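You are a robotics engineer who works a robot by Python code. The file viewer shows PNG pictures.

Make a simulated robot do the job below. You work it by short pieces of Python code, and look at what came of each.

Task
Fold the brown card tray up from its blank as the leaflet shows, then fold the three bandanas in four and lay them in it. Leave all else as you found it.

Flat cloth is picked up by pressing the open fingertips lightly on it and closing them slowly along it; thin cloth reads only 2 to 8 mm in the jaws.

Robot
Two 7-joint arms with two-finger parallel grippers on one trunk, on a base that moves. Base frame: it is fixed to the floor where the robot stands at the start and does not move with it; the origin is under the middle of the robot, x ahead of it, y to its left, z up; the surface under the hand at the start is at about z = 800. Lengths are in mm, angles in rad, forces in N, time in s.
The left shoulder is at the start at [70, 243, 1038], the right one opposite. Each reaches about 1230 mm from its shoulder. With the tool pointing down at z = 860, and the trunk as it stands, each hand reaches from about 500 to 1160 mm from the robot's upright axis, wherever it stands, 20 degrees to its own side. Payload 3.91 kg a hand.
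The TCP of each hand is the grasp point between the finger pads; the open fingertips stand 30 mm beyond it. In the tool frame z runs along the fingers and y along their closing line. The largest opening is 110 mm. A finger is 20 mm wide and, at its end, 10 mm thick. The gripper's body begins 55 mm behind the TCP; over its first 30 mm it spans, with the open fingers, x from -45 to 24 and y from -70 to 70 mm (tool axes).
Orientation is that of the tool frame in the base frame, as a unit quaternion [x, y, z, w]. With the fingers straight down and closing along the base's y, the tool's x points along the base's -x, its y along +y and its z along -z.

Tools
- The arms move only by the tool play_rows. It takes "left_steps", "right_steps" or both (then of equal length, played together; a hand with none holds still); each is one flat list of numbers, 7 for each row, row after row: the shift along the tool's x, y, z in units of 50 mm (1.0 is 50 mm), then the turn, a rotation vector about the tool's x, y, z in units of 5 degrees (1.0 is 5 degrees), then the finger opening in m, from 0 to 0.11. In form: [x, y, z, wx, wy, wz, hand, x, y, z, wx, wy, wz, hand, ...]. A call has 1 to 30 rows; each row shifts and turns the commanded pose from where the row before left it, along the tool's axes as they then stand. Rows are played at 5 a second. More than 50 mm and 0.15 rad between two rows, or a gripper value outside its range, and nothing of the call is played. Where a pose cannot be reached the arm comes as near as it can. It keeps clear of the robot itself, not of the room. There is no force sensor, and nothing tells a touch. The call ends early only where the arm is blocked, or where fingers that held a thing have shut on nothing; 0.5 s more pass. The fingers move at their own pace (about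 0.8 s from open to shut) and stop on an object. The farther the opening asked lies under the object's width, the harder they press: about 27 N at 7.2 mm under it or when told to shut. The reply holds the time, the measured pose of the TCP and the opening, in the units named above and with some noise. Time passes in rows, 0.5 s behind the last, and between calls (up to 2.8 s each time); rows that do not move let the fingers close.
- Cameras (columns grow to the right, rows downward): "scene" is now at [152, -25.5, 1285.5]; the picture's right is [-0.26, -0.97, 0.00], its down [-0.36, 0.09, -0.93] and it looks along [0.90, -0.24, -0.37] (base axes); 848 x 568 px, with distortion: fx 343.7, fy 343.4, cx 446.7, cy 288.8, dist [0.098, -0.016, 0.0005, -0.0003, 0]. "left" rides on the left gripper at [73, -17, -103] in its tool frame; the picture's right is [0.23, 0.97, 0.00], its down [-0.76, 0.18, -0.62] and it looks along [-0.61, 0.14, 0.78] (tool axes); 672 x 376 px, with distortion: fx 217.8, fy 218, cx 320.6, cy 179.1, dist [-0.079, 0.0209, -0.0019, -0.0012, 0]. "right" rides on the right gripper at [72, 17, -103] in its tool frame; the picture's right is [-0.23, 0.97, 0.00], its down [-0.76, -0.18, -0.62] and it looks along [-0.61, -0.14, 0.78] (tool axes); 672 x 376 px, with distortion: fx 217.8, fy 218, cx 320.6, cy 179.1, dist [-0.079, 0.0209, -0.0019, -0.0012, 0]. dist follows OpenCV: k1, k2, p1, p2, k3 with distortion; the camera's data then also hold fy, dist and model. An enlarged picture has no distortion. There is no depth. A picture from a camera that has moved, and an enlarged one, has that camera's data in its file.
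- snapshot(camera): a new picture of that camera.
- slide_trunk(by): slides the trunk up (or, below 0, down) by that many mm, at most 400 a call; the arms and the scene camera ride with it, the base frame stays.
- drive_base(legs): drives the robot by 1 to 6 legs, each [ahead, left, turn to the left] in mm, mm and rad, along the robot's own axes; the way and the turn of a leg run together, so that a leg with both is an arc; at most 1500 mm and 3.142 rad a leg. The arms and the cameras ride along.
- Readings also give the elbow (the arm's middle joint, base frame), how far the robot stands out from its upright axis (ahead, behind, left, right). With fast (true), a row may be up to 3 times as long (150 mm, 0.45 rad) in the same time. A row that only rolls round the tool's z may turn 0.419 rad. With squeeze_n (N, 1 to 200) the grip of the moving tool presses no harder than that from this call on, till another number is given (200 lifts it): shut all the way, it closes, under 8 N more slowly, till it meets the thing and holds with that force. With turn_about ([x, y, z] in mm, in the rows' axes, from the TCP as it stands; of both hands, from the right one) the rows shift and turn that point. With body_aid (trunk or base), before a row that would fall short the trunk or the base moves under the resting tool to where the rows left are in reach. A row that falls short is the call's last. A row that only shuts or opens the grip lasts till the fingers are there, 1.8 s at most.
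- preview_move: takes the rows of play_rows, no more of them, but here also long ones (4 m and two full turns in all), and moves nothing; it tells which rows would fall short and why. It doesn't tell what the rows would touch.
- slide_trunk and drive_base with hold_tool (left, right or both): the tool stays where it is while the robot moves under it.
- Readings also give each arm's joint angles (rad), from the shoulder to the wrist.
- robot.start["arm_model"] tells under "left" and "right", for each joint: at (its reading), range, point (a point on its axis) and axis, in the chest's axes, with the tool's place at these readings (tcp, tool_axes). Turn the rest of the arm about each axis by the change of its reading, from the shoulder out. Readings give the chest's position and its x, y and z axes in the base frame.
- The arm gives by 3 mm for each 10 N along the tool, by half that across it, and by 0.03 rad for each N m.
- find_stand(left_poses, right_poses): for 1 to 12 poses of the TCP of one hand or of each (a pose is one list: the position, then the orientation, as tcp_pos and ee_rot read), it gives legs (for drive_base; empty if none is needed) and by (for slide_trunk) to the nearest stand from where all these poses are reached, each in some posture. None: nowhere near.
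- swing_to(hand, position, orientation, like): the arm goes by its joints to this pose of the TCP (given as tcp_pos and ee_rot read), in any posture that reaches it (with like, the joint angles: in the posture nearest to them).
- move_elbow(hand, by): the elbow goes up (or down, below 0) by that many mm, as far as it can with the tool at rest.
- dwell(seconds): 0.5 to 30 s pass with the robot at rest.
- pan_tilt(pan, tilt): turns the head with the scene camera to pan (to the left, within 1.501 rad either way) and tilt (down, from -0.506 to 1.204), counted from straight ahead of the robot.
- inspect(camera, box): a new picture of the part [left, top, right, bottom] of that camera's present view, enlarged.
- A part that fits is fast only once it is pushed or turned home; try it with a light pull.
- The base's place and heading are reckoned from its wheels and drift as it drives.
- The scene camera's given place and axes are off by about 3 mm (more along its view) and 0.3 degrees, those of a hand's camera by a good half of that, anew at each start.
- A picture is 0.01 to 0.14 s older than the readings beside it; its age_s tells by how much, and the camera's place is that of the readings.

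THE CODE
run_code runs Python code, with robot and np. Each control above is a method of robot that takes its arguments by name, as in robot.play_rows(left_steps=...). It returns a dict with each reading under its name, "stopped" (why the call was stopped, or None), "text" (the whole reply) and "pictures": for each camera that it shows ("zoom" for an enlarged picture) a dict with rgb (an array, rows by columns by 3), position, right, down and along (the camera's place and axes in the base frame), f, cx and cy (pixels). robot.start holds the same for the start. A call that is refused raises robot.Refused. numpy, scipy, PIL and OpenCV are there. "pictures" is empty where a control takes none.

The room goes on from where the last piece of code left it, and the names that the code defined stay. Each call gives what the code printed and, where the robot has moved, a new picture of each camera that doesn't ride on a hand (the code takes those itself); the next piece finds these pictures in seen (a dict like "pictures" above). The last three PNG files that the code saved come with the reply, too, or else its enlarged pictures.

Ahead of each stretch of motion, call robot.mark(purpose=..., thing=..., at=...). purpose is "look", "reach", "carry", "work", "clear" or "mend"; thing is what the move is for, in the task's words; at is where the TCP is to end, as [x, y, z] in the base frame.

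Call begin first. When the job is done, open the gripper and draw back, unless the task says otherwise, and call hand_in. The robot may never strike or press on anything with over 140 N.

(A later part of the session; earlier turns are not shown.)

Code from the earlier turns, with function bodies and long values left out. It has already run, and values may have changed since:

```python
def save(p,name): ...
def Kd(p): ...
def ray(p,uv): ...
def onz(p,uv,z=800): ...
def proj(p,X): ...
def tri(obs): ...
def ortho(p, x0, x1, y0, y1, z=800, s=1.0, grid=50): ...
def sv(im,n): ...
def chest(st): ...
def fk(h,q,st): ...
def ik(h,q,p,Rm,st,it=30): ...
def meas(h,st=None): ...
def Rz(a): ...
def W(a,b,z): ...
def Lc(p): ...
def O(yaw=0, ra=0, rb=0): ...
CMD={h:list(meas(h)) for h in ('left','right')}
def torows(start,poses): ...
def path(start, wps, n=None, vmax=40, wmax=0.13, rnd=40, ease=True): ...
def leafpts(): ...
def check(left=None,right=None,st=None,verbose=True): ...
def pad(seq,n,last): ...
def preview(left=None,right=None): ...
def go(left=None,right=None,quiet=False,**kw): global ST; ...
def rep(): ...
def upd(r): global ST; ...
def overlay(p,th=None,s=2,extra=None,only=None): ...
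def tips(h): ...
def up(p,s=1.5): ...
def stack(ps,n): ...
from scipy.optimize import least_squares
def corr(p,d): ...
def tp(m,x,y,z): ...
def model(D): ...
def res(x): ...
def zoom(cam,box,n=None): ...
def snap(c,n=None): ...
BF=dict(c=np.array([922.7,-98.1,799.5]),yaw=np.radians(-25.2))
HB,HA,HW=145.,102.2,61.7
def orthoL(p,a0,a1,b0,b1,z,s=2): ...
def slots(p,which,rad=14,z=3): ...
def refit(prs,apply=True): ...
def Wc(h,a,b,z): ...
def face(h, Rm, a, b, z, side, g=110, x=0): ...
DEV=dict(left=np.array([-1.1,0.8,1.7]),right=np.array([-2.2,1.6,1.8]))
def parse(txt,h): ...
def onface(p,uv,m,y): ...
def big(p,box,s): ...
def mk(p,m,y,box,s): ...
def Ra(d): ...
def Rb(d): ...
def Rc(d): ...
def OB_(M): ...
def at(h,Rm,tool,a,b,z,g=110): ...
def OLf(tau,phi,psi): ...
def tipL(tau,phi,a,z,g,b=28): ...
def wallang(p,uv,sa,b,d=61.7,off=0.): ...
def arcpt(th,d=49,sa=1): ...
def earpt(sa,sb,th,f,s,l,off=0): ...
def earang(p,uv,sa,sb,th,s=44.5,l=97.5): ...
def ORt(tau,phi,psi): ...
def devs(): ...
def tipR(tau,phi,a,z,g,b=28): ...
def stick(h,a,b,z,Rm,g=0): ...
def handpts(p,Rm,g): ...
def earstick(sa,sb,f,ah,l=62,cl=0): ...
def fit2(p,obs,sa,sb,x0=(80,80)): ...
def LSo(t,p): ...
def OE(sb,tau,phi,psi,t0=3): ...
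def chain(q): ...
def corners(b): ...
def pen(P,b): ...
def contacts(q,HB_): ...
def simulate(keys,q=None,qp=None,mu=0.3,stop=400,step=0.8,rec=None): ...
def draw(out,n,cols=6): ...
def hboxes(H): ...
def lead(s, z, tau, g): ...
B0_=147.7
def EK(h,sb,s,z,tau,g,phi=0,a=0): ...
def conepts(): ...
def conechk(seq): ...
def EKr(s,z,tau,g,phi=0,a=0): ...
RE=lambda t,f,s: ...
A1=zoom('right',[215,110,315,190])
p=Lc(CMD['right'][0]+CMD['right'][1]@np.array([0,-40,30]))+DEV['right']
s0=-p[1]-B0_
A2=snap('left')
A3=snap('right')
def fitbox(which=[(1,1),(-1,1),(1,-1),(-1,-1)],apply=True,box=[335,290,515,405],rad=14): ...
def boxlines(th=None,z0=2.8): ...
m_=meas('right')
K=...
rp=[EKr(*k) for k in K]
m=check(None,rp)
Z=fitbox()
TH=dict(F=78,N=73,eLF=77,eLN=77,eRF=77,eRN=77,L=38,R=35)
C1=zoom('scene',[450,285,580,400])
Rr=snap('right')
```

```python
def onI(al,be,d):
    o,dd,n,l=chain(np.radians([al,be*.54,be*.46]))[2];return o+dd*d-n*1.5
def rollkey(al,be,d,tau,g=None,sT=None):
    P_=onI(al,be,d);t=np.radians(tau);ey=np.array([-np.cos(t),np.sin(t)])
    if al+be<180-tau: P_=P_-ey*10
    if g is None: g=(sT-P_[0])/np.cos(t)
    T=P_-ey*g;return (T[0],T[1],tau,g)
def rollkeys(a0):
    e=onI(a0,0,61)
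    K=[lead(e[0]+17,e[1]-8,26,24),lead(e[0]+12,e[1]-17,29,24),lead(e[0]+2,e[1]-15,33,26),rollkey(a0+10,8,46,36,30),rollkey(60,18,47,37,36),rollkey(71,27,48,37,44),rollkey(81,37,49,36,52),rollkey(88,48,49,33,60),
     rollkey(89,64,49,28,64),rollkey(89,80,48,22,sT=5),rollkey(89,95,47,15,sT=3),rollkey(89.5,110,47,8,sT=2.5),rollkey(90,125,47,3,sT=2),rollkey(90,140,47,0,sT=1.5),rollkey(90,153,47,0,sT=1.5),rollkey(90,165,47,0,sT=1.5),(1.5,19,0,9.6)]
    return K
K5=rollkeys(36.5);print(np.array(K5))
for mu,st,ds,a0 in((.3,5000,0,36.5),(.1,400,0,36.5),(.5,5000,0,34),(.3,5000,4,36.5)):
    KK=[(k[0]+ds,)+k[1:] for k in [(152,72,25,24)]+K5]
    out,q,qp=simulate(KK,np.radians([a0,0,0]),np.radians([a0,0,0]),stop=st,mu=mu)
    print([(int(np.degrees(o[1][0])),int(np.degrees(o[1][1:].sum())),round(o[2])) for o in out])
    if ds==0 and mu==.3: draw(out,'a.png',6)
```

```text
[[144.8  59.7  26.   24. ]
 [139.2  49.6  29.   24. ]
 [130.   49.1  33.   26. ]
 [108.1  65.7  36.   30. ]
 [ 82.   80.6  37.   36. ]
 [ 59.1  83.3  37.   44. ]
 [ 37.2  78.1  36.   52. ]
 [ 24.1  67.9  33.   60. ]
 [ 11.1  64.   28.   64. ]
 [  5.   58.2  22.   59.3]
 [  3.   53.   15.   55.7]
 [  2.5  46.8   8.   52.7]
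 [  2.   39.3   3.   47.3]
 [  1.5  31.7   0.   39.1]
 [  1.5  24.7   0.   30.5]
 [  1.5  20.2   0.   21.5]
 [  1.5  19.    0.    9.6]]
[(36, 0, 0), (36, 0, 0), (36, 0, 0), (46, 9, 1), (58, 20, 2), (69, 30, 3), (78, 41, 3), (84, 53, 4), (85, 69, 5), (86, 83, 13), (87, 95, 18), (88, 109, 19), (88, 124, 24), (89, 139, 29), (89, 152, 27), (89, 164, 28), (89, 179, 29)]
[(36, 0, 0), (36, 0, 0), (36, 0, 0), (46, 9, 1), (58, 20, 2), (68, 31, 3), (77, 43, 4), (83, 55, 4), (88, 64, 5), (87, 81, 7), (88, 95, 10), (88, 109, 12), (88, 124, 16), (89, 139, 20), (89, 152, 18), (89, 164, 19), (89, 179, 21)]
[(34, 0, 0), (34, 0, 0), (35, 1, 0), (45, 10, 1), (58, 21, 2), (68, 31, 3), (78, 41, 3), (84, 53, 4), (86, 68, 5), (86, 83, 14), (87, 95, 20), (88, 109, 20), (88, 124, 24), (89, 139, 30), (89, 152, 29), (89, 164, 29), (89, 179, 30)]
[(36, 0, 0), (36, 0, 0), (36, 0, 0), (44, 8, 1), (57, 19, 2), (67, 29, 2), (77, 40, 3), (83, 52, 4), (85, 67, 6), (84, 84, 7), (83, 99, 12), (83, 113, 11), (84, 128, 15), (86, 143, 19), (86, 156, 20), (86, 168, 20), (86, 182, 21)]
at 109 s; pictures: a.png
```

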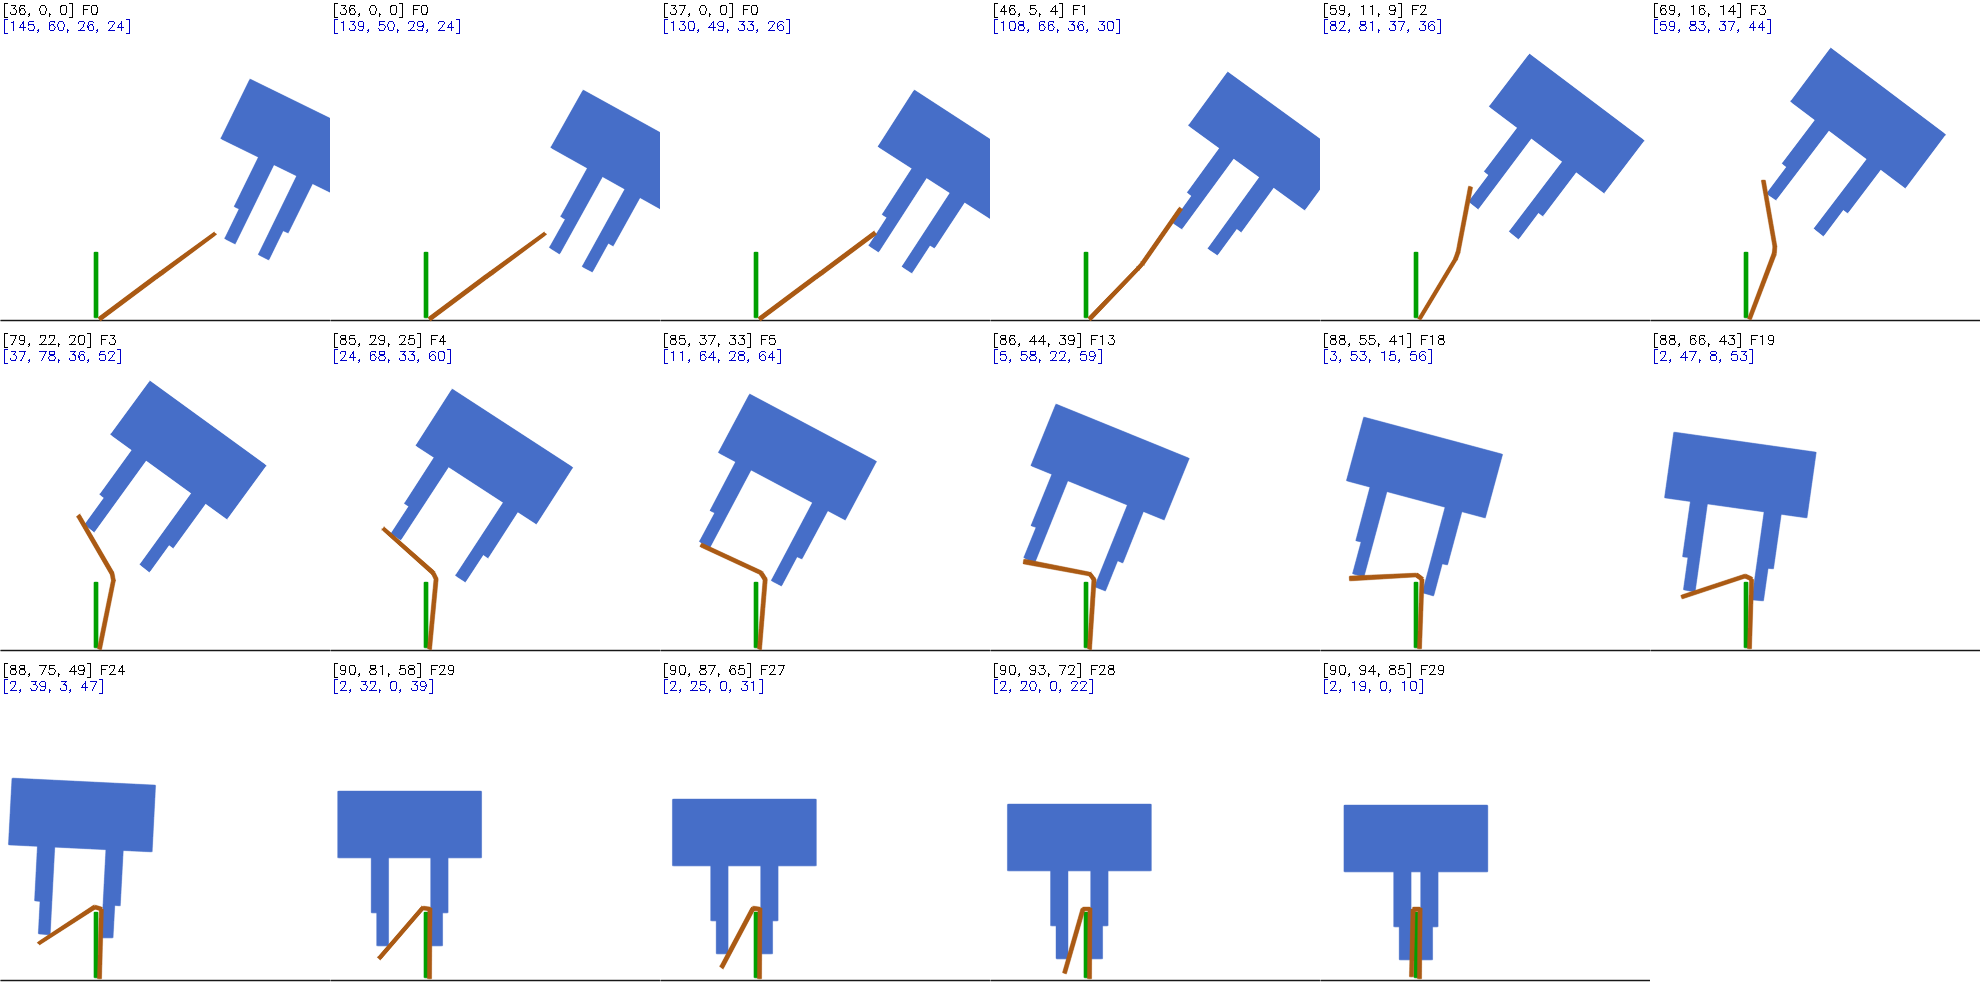

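```python
def rollkeys(a0):
    e=onI(a0,0,61)
    return [lead(e[0]+17,e[1]-8,26,24),lead(e[0]+12,e[1]-17,29,24),lead(e[0]+2,e[1]-15,33,26),rollkey(a0+10,8,46,36,30),rollkey(60,18,46,37,36),rollkey(71,27,45,37,44),rollkey(81,37,44,36,51),rollkey(87,48,43,34,55),
     rollkey(88,63,42,31,sT=8),rollkey(89,80,43,22,sT=4),rollkey(89,95,44,15,sT=3),rollkey(89.5,110,45,8,sT=2.5),rollkey(90,125,46,3,sT=2),rollkey(90,140,47,0,sT=1.5),rollkey(90,153,47,0,sT=1.5),rollkey(90,165,47,0,sT=1.5),(1.5,19,0,9.6)]
K5=rollkeys(36.5);print(np.array(K5))
out,q,qp=simulate([(152,72,25,24)]+K5,np.radians([36.5,0,0]),np.radians([36.5,0,0]),stop=5000)
print([(int(np.degrees(o[1][0])),int(np.degrees(o[1][1:].sum())),round(o[2])) for o in out])
DEV['right']=np.array([-2.2,1.1,1.9])
rp=[EKr(*k) for k in K5]
m=check(None,rp);preview(None,rp);assert min(m['wall'],m['hands'],m['leafR'],m['leafL'],conechk(rp))>15
robot.mark(purpose='work',thing='right inner wall of the brown card tray',at=rp[9][0].tolist())
r=go(None,rp[:10]);print(devs())
Z=fitbox([(1,1),(-1,1)])
TH=dict(F=80,N=76,eLF=77,eLN=77,eRF=88,eRN=88,L=38,R=88,Rs=43,Ri=37)
C1=zoom('scene',[430,285,560,400]);sv(C1['rgb'],'a.png');sv(overlay(C1,TH,s=1.3),'b.png');Rr=snap('right');Ll=snap('left');stack([Rr,Ll],'c.png')
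```

```text
[[144.8  59.7  26.   24. ]
 [139.2  49.6  29.   24. ]
 [130.   49.1  33.   26. ]
 [108.1  65.7  36.   30. ]
 [ 81.8  79.6  37.   36. ]
 [ 59.5  80.3  37.   44. ]
 [ 38.7  74.3  36.   51. ]
 [ 25.4  66.   34.   55. ]
 [  8.   65.   31.   52.7]
 [  4.   59.7  22.   53. ]
 [  3.   54.   15.   52.6]
 [  2.5  47.7   8.   50.8]
 [  2.   40.    3.   46.5]
 [  1.5  31.7   0.   39.1]
 [  1.5  24.7   0.   30.5]
 [  1.5  20.2   0.   21.5]
 [  1.5  19.    0.    9.6]]
[(36, 0, 0), (36, 0, 0), (36, 0, 0), (46, 9, 1), (59, 20, 2), (69, 30, 3), (78, 41, 4), (83, 53, 5), (85, 66, 6), (87, 81, 13), (88, 95, 15), (88, 109, 17), (88, 124, 23), (89, 139, 28), (89, 152, 27), (89, 164, 28), (89, 179, 29)]
17 rows {'wall': 167, 'leafL': 126, 'leafR': 214, 'hands': 40, 'arms': 58, 'err': 0}
  left q [1.2, 0.52, -1.76, 1.55, 1.23, -1.2, 1.02] elbow [ 829.8  392.  1202. ]
  right q [1.56, 0.44, -2.27, 1.63, -1.63, 0.88, -1.84] elbow [ 596.8 -507.4 1358.6]
every row is in reach
cone clearance 38
Traceback (most recent call last):
  File "code68", line 13, in <module>
    r=go(None,rp[:10]);print(devs())
  File "code13", line 12, in go
    r=robot.play_rows(**k);ST=r;LOG.append(r['text'])
Refused: row 10 steps farther than a row can; nothing moved
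at 109 s; pictures: scene
```

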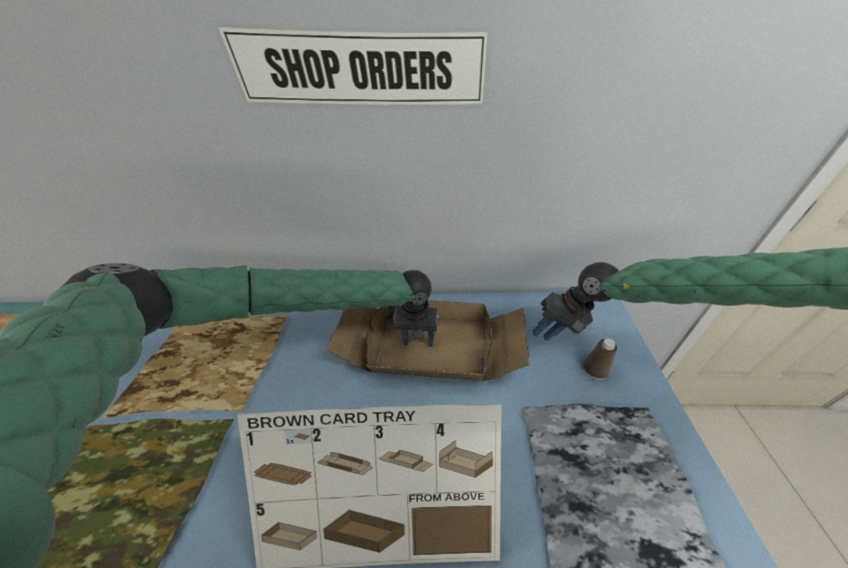

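```python
def rollkeys(a0):
    e=onI(a0,0,61)
    return [lead(e[0]+17,e[1]-8,26,24),lead(e[0]+12,e[1]-17,29,24),lead(e[0]+2,e[1]-15,33,26),rollkey(a0+10,8,46,36,30),rollkey(60,18,46,38,36),rollkey(71,27,45,39,44),rollkey(81,37,44,40,51),rollkey(87,48,43,39,55),
     rollkey(88,62,42,35,sT=8),rollkey(89,72,42,30,sT=5),rollkey(89,83,43,24,sT=4),rollkey(89,96,44,17,sT=3),rollkey(89.5,110,45,10,sT=2.5),rollkey(90,125,46,4,sT=2),rollkey(90,140,47,0,sT=1.5),rollkey(90,153,47,0,sT=1.5),rollkey(90,165,47,0,sT=1.5),(1.5,19,0,9.6)]
K5=rollkeys(36.5);print(np.array(K5[6:13]))
rp=[EKr(*k) for k in K5]
m=check(None,rp,verbose=False);assert min(m['wall'],m['hands'],m['leafR'],m['leafL'],conechk(rp))>15
robot.mark(purpose='work',thing='right inner wall of the brown card tray',at=rp[10][0].tolist())
r=go(None,rp[:11]);print(devs())
Z=fitbox([(1,1),(-1,1)])
TH=dict(F=80,N=76,eLF=77,eLN=77,eRF=88,eRN=88,L=38,R=88,Rs=44,Ri=38)
C1=zoom('scene',[430,285,560,400]);sv(C1['rgb'],'a.png');sv(overlay(C1,TH,s=1.3),'b.png');Rr=snap('right');Ll=snap('left');stack([Rr,Ll],'c.png')
```

```text
[[36.1 70.9 40.  51. ]
 [22.  61.5 39.  55. ]
 [ 8.  61.5 35.  54.6]
 [ 5.  58.1 30.  54.3]
 [ 4.  55.1 24.  54.4]
 [ 3.  51.3 17.  53.1]
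 [ 2.5 45.9 10.  51.1]]
cone clearance 38
left loc [ 1.2 37.9 32.7] dev [ 0.5 -0.3 11.6] rot [ 0.  -0.1  0.1] gap 59.5 q [1.21, 0.54, -1.75, 1.59, 1.23, -1.22, 1.05] elb [831.0, 401.0, 1211.0]
right loc [  -0.3 -138.2   95. ] dev [-2.5  1.9  3.4] rot [ 0.3 -0.1  0.2] gap 55.0 q [1.52, 0.64, -2.12, 1.75, -1.51, 0.62, -2.05] elb [518.0, -582.0, 1344.0]
t 111.7 chest [197.5, 88.0, 1385.6]
{'left': array([ 2.3, -1.3,  9.7]), 'right': array([-0.3,  0.8,  1.5])}
slot 1 1 [ 53.9 141.4 145.3  35.7]
slot -1 1 [-54.1 141.3 168.9  36.3]
shift [0. 0.] turn 0.05 res 0.2
BF [915.7 -94.4 800. ] -22.79
[(376, 672, 3), (376, 672, 3)]
at 112 s; pictures: scene, a.png, b.png, c.png
```

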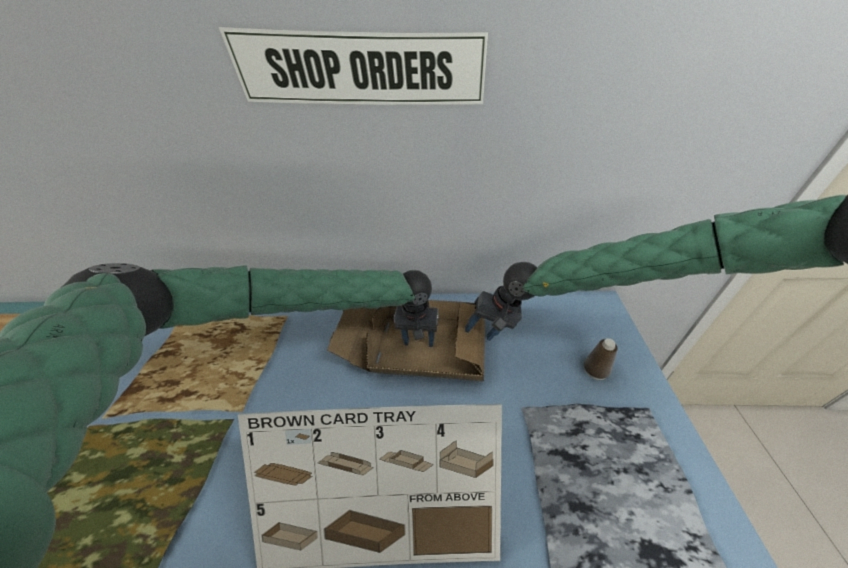

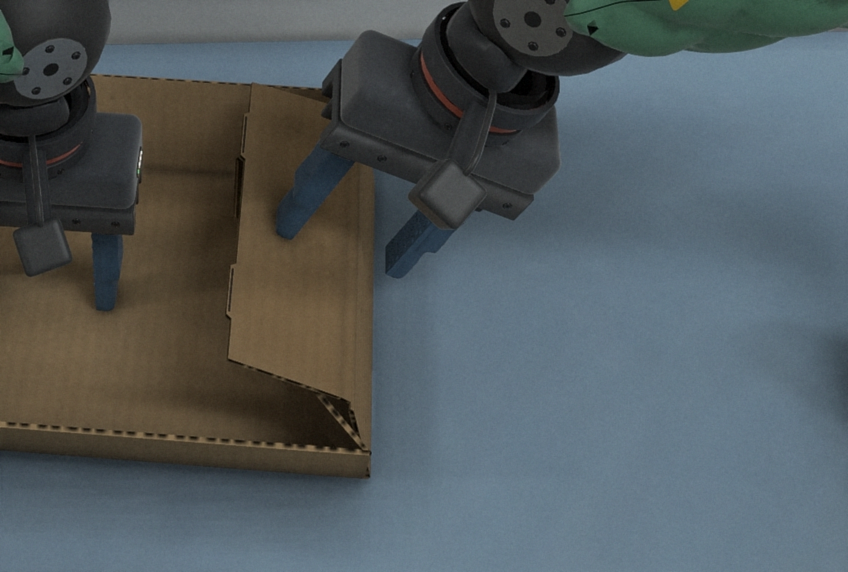

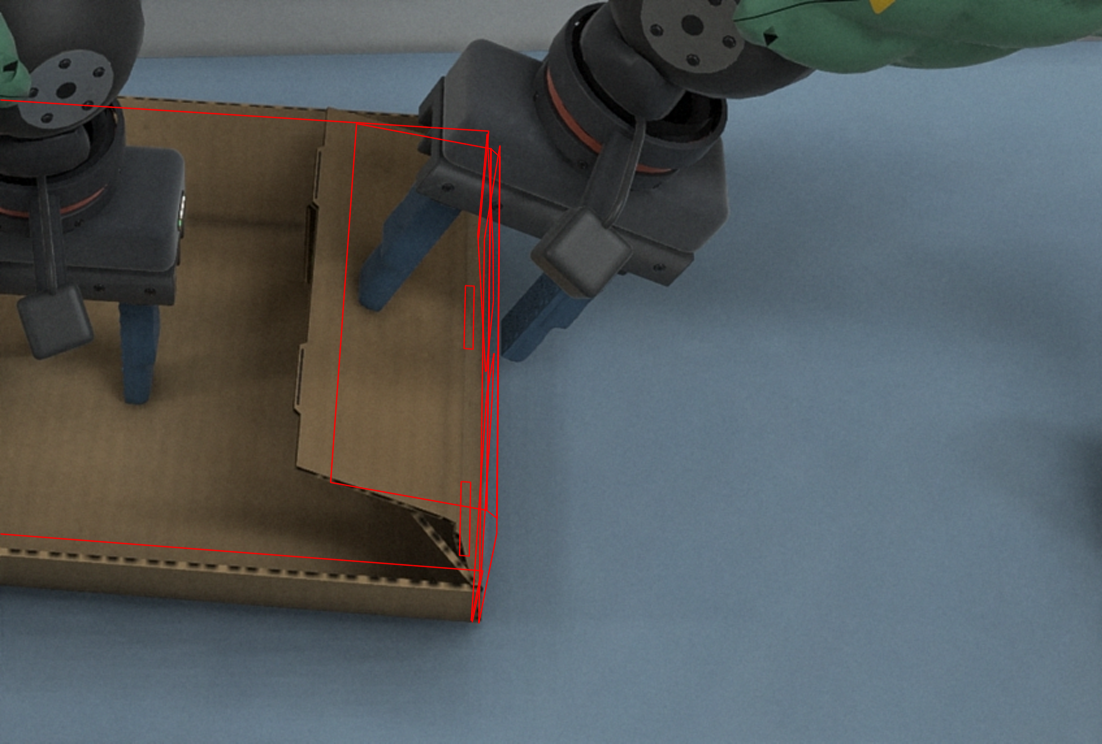

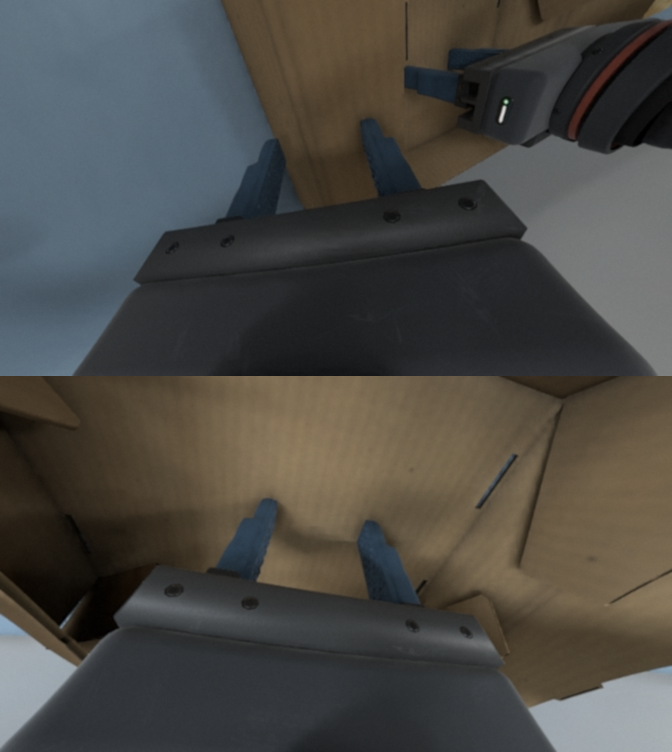

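```python
rp=[EKr(*k) for k in[lead(-47,72,20,55),lead(-47,68,17,55)]]
r=go(None,rp);print(devs())
C1=zoom('scene',[440,320,520,385]);sv(C1['rgb'],'a.png');Rr=snap('right');Ll=zoom('left',[0,0,200,330]);stack([Rr,Ll],'c.png')
```

```text
left loc [ 1.1 38.  32.7] dev [ 0.4 -0.2 11.6] rot [ 0.  -0.1  0.1] gap 59.5 q [1.21, 0.54, -1.75, 1.59, 1.23, -1.22, 1.05] elb [831.0, 400.0, 1211.0]
right loc [  -0.3 -134.6   93.7] dev [-2.5  2.2  7. ] rot [ 1.  -0.   0.1] gap 55.8 q [1.55, 0.59, -2.15, 1.74, -1.57, 0.69, -1.96] elb [539.0, -565.0, 1358.0]
t 112.4 chest [197.0, 89.4, 1385.7]
{'left': array([ 2.2, -1.2,  9.7]), 'right': array([-0.3,  1.1,  5.1])}
[(376, 672, 3), (378, 672, 3)]
at 113 s; pictures: scene, a.png, c.png
```

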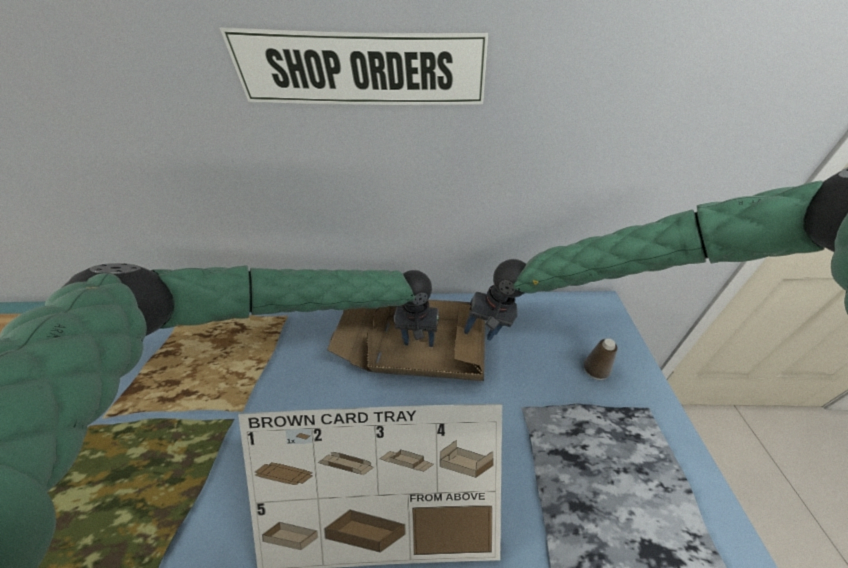

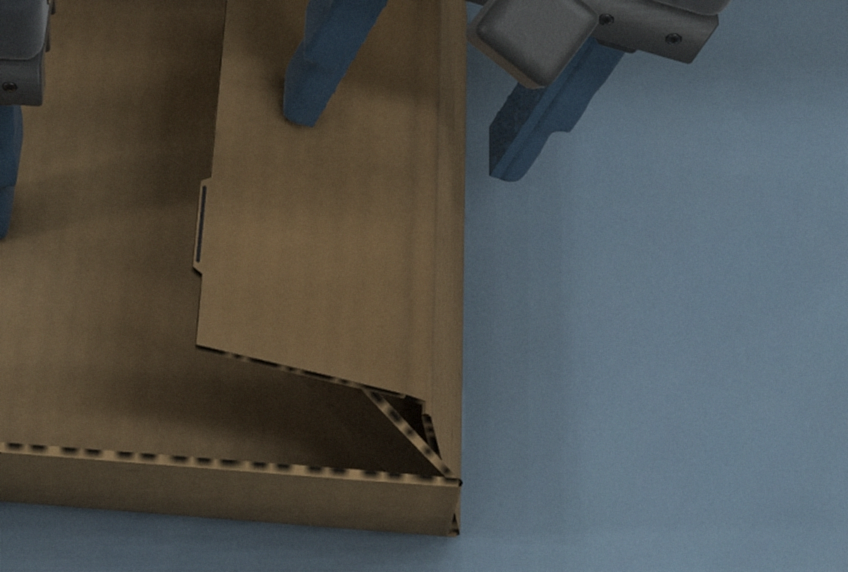

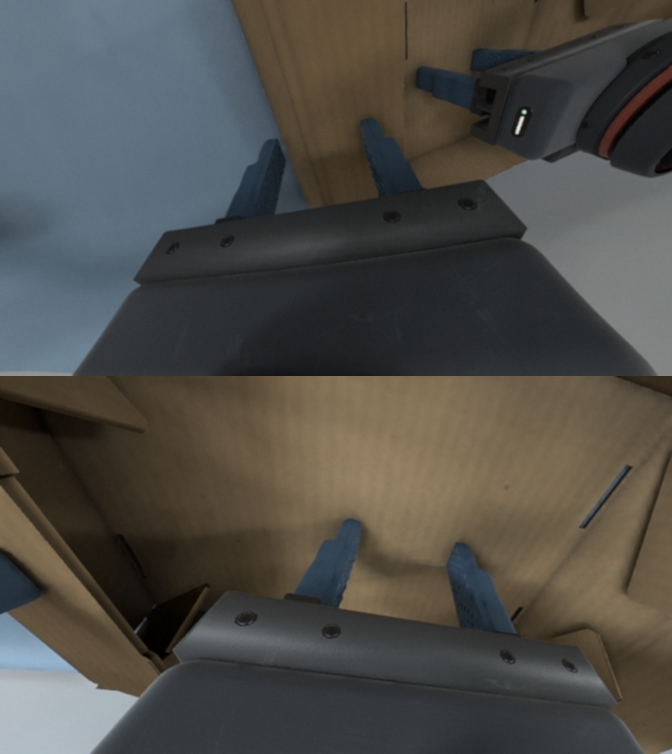

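```python
back=[lead(-46,77,22,55),K5[9],K5[8],K5[7],K5[6],K5[5],K5[4],(101,76,36,32)]
rp=[EKr(*k) for k in back]
robot.mark(purpose='mend',thing='right inner wall of the brown card tray',at=rp[-1][0].tolist())
r=go(None,rp);print(devs())
Z=fitbox()
TH=dict(F=78,N=73,eLF=77,eLN=77,eRF=80,eRN=80,L=38,R=46,Rs=12,Ri=10)
C1=zoom('scene',[430,285,560,400]);sv(C1['rgb'],'a.png');sv(overlay(C1,TH,s=1.3),'b.png');Rr=snap('right');sv(overlay(Rr,TH),'c.png')
```

```text
left loc [ 1.2 37.9 32.7] dev [ 0.5 -0.3 11.6] rot [ 0.  -0.1  0.1] gap 59.5 q [1.21, 0.54, -1.75, 1.59, 1.23, -1.22, 1.05] elb [831.0, 401.0, 1211.0]
right loc [  -0.1 -253.9  110.1] dev [-2.3  0.6  2.3] rot [ 0.  -0.1  0.1] gap 32.3 q [1.39, 0.92, -1.94, 1.77, -1.25, 0.61, -2.51] elb [389.0, -654.0, 1308.0]
t 115.0 chest [196.8, 87.3, 1385.4]
{'left': array([ 2.3, -1.3,  9.7]), 'right': array([-0.1, -0.5,  0.4])}
slot 1 1 [ 54.1 141.5 152.2  35.7]
slot -1 1 [-53.8 141.4 171.9  36.3]
slot 1 -1 [  53.9 -141.5  174.7   36. ]
slot -1 -1 [ -54.  -141.3  163.    36. ]
shift [0. 0.] turn -0.04 res 0.2
BF [915.8 -94.4 800. ] -22.83
at 115 s; pictures: scene, a.png, b.png, c.png
```

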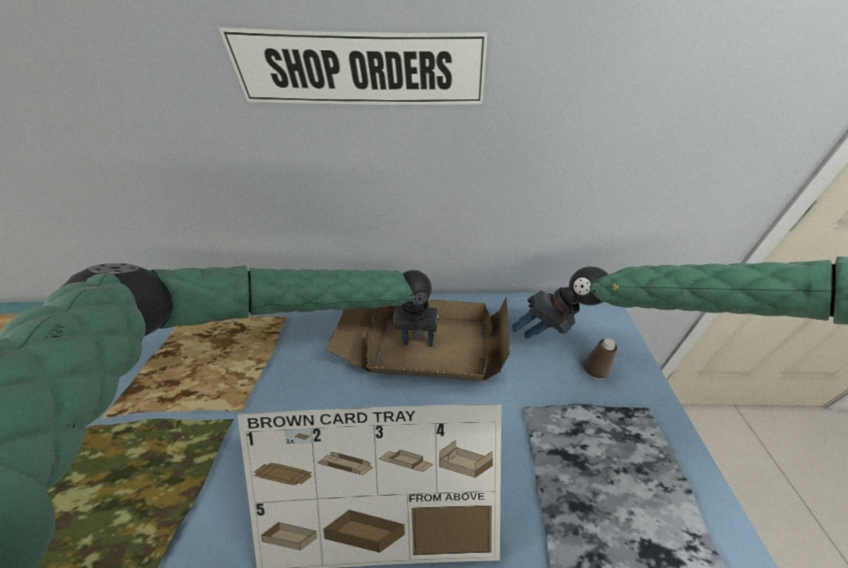

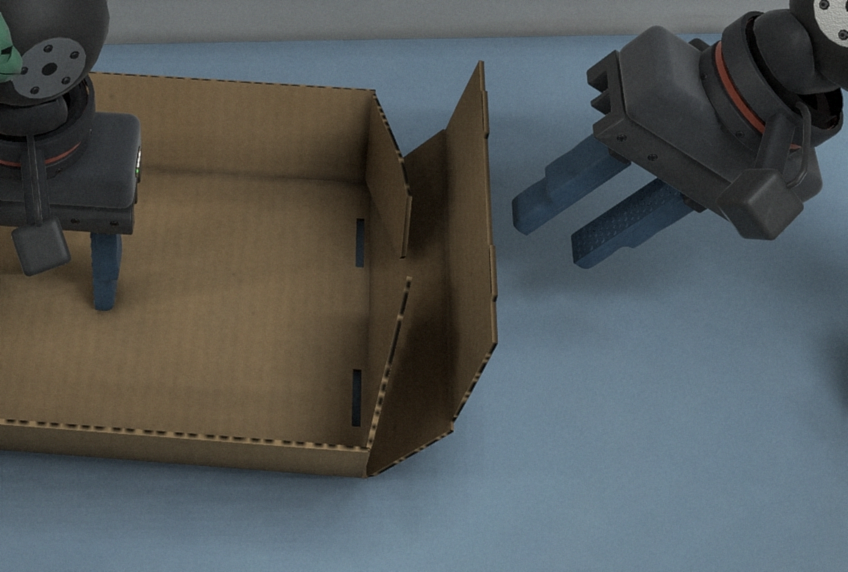

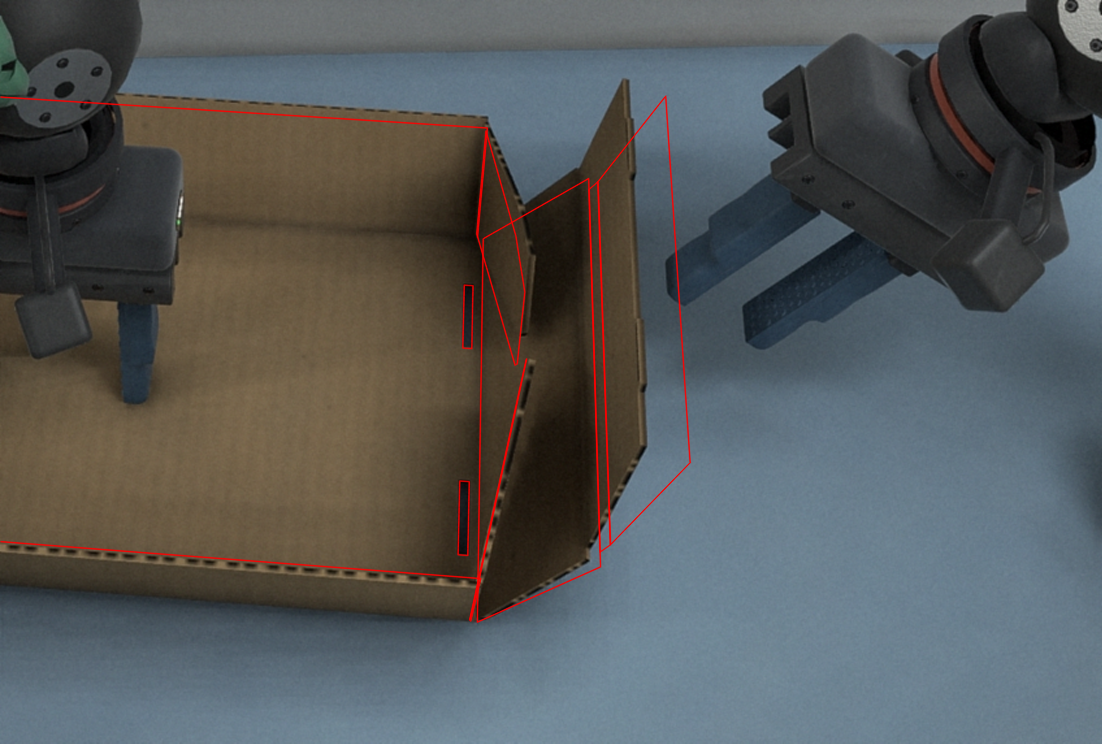

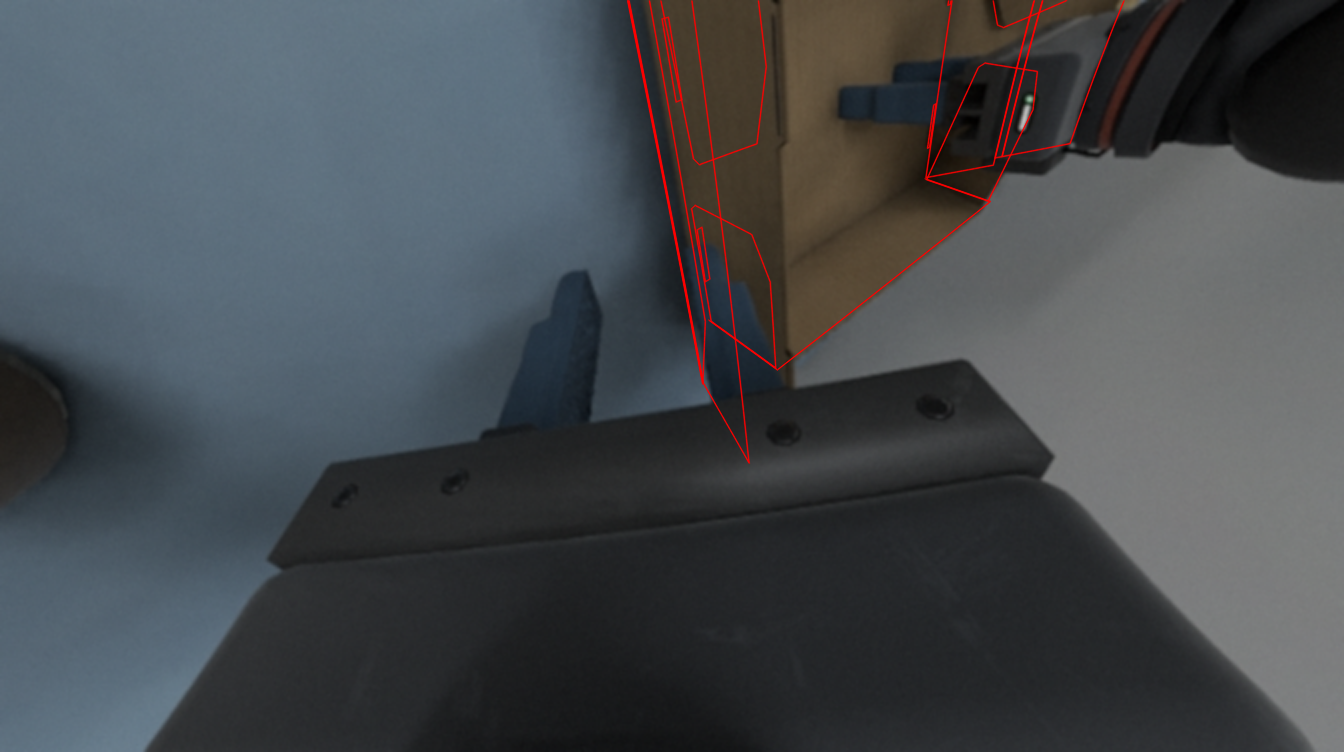

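```python
def fitflap(p,obs,sb,x0=(50,30)):
    def f(x):
        ch=chain(np.radians([x[0],x[1]*.54,x[1]*.46]));o=[]
        for (k,a),uv in obs:
            P_=ch[k][0]+ch[k][1]*ch[k][3];o+=list(proj(p,W(a,sb*(B0_+P_[0]),P_[1]))[0]-uv)
        return o
    s=least_squares(f,x0);return s.x,np.abs(s.fun).max()
print(fitflap(C1,[((0,-102),(452,432)),((2,-95.3),(496,344)),((2,95.3),(482,61))],-1))
def hold_near(h,a,z,rb,b,g=60): return at(h,O(-90,0,rb),(0,-g/2,30),a,b,z,g)
lp=path(CMD['left'],[stick('left',-5,40,86,O(-22),60),hold_near('left',-129,84,0,36),hold_near('left',-129,12,1,36)],rnd=18,vmax=42,wmax=0.2)
# the yaw is a pure roll about the tool, but keep each row under the common limit
lp=path(CMD['left'],[stick('left',-5,40,86,O(-15),60),hold_near('left',-129,86,0,36),hold_near('left',-129,12,1,36)],rnd=18,vmax=42,wmax=0.14)
lp+=[hold_near('left',-128,1,2,36),hold_near('left',-124,-4,2.5,36),hold_near('left',-114,-4.5,2.5,36),hold_near('left',-106,-4.5,2.5,36),hold_near('left',-104.5,-4.5,2.5,36)]
m=check(lp,None);preview(lp,None);assert min(m['wall'],m['hands'],m['leafR'],m['leafL'])>15
print([Lc(p+Rm@np.array([0,-40,30])).round().tolist() for p,Rm,g in lp])
robot.mark(purpose='mend',thing='near long wall of the brown card tray, held upright',at=lp[-1][0].tolist())
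r=go(lp,None);print(devs())
Z=fitbox()
TH=dict(F=73,N=90,eLF=77,eLN=77,eRF=77,eRN=77,L=38,R=52,Rs=18,Ri=15)
C1=zoom('scene',[320,280,550,420]);sv(overlay(C1,TH,s=1.5),'a.png');Rr=snap('left');sv(overlay(Rr,TH),'c.png')
```

```text
(array([51.6, 27.8]), np.float64(1.7261011593022886))
20 rows {'wall': 167, 'leafL': 116, 'leafR': 247, 'hands': 188, 'arms': 290, 'err': 0}
  left q [1.28, 0.56, -1.92, 1.7, 1.28, -1.14, -0.41] elbow [ 838.9  407.2 1239.1]
  right q [1.37, 0.9, -1.93, 1.73, -1.22, 0.62, -2.54] elbow [ 395.  -651.5 1301.7]
every row is in reach
[[-3.0, -2.0, 12.0], [-9.0, -1.0, 53.0], [-17.0, 1.0, 83.0], [-32.0, 2.0, 84.0], [-47.0, 4.0, 84.0], [-61.0, 7.0, 84.0], [-75.0, 11.0, 84.0], [-88.0, 15.0, 84.0], [-101.0, 19.0, 84.0], [-113.0, 24.0, 84.0], [-124.0, 29.0, 84.0], [-135.0, 34.0, 84.0], [-137.0, 35.0, 53.0], [-137.0, 35.0, 25.0], [-137.0, 35.0, 10.0], [-136.0, 35.0, -1.0], [-132.0, 35.0, -5.0], [-122.0, 35.0, -6.0], [-114.0, 35.0, -6.0], [-113.0, 35.0, -6.0]]
left loc [-73.6  33.   33.3] dev [-2.1 -2.  11. ] rot [-0.  -1.3 -0. ] gap 58.1 q [1.3, 0.57, -1.93, 1.75, 1.25, -1.14, -0.37] elb [839.0, 415.0, 1250.0]
right loc [  -0.4 -254.2  109.3] dev [-2.7  0.3  1.5] rot [ 0.  -0.1  0.1] gap 32.3 q [1.39, 0.91, -1.94, 1.76, -1.25, 0.61, -2.51] elb [390.0, -653.0, 1308.0]
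t 119.3 chest [195.3, 87.4, 1386.9]
{'left': array([-0.3, -3. ,  9.1]), 'right': array([-0.5, -0.8, -0.4])}
slot 1 1 None
slot -1 1 None
slot 1 -1 None
slot -1 -1 None
numpy/_core/fromnumeric.py:3860: RuntimeWarning: Mean of empty slice.
  return _methods._mean(a, axis=axis, dtype=dtype,
numpy/_core/_methods.py:144: RuntimeWarning: invalid value encountered in scalar divide
  ret = ret.dtype.type(ret / rcount)
code21:23: RuntimeWarning: Mean of empty slice.
  A=np.array([p[0] for p in prs]);B=np.array([p[1] for p in prs]);ma,mb=A.mean(0),B.mean(0)
Traceback (most recent call last):
  File "code72", line 19, in <module>
    Z=fitbox()
  File "code65", line 6, in fitbox
    refit(prs,apply);return Z
    ~~~~~^^^^^^^^^^^
  File "code21", line 24, in refit
    H=(A-ma).T@(B-mb);t=np.arctan2(H[0,1]-H[1,0],H[0,0]+H[1,1]);d=mb-Rz(t)[:2,:2]@ma
                                   ~^^^^^
IndexError: invalid index to scalar variable.
at 119 s; pictures: scene, 262_zoom.png
```

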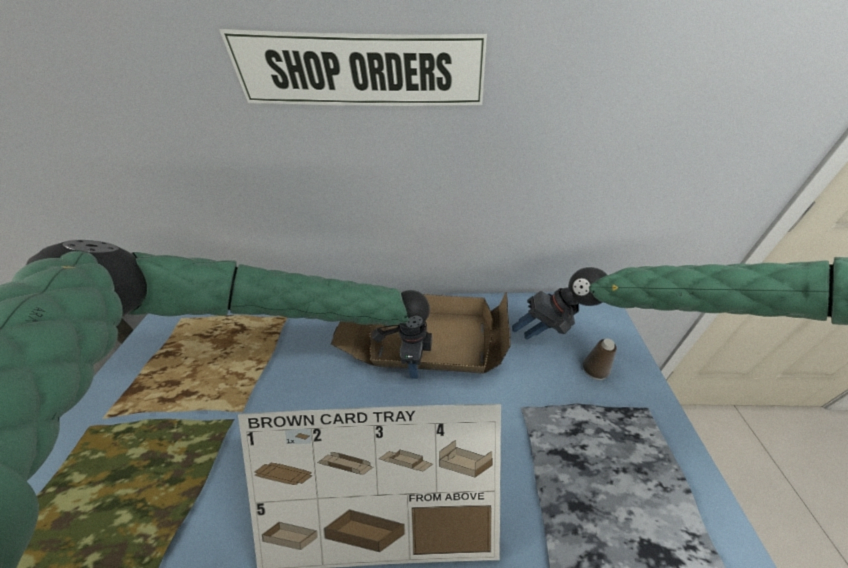

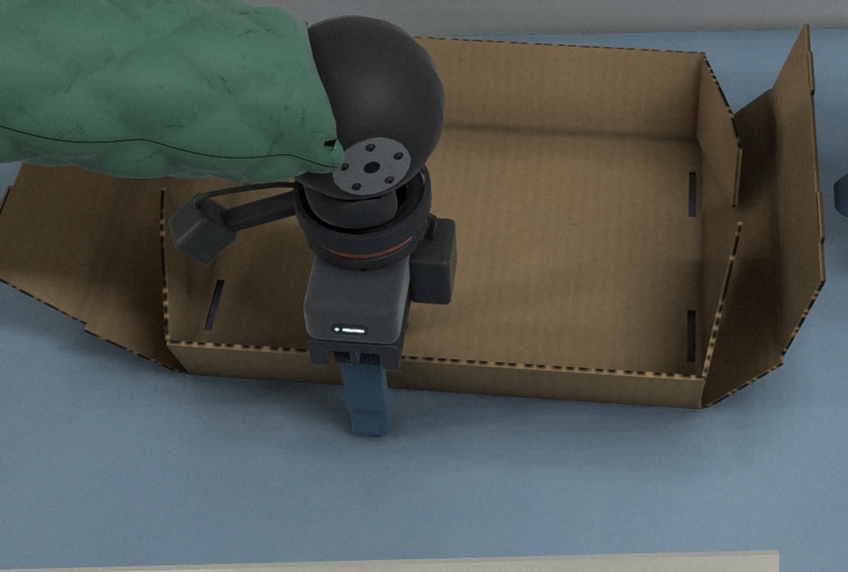

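```python
BF['c']=W(22,0,0)
Z=fitbox([(-1,1),(1,-1),(-1,-1)])
m_=meas('left');inner=Lc(m_[0]+m_[1]@np.array([0,m_[2]/2,30]));outer=Lc(m_[0]+m_[1]@np.array([0,-m_[2]/2,30]));print(inner,outer,Lc(CMD['left'][0]))
TH=dict(F=73,N=72,eLF=77,eLN=77,eRF=77,eRN=77,L=38,R=52,Rs=15,Ri=13)
sv(overlay(Z,TH,s=1.5),'a.png')
```

```text
slot -1 1 [-55.9 139.1 159.1  35.7]
slot 1 -1 [  54.9 -142.5  172.1   36.3]
slot -1 -1 [ -52.6 -143.4  170.1   35.7]
shift [-0.4 -1.6] turn 0.64 res 0.2
BF [ 935.  -104.2  800. ] -22.18
[-66.3  35.4   2.7] [-124.4   36.1    3.9] [-92.6  37.7  22.3]
at 119 s; pictures: a.png
```

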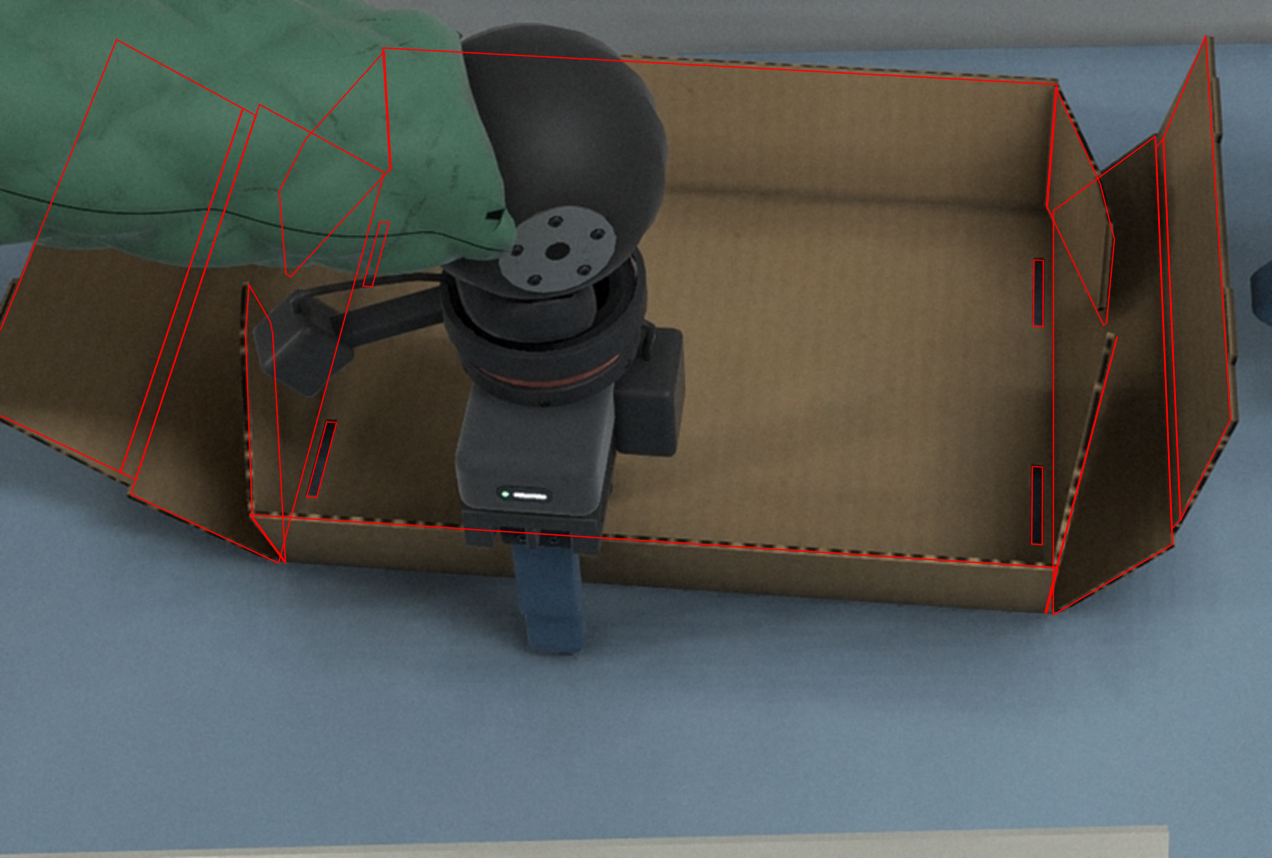

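```python
p0,R0h=CMD['left'][0].copy(),CMD['left'][1];ea=Rz(BF['yaw'])[:,0]
lp=[(p0+ea*s,R0h,g/1000) for s,g in((2.5,54),(6,46),(9.3,38.5),(9.3,38.5))]
r=go(lp,None)
Z=fitbox([(-1,1),(1,-1),(-1,-1)])
m_=meas('left');print(Lc(m_[0]+m_[1]@np.array([0,m_[2]/2,30])),Lc(m_[0]+m_[1]@np.array([0,-m_[2]/2,30])),Lc(m_[0]+m_[1]@np.array([0,-m_[2]/2,-30])))
TH=dict(F=73,N=90,eLF=77,eLN=80,eRF=77,eRN=85,L=38,R=52,Rs=15,Ri=13)
Z=zoom('scene',[345,280,530,400]);sv(overlay(Z,TH,s=1.5),'a.png')
```

```text
left loc [-84.9  36.   33.1] dev [-1.6 -1.7 10.8] rot [-0.  -1.3 -0. ] gap 37.9 q [1.3, 0.56, -1.92, 1.73, 1.26, -1.14, -0.39] elb [840.0, 411.0, 1250.0]
right loc [ -24.9 -252.   109.9] dev [-2.8  0.7  2.1] rot [ 0.  -0.1  0.1] gap 32.3 q [1.39, 0.91, -1.94, 1.76, -1.25, 0.61, -2.51] elb [389.0, -653.0, 1309.0]
t 120.1 chest [195.7, 87.6, 1386.9]
slot -1 1 None
slot 1 -1 [  53.1 -141.6  169.7   36.3]
slot -1 -1 None
shift [-0.7 -0.3] turn 0.00 res 0.0
BF [ 934.3 -104.3  800. ] -22.18
[-65.9  36.    2.7] [-103.8   36.5    3.5] [-102.5   36.5   63.5]
at 120 s; pictures: scene, a.png
```

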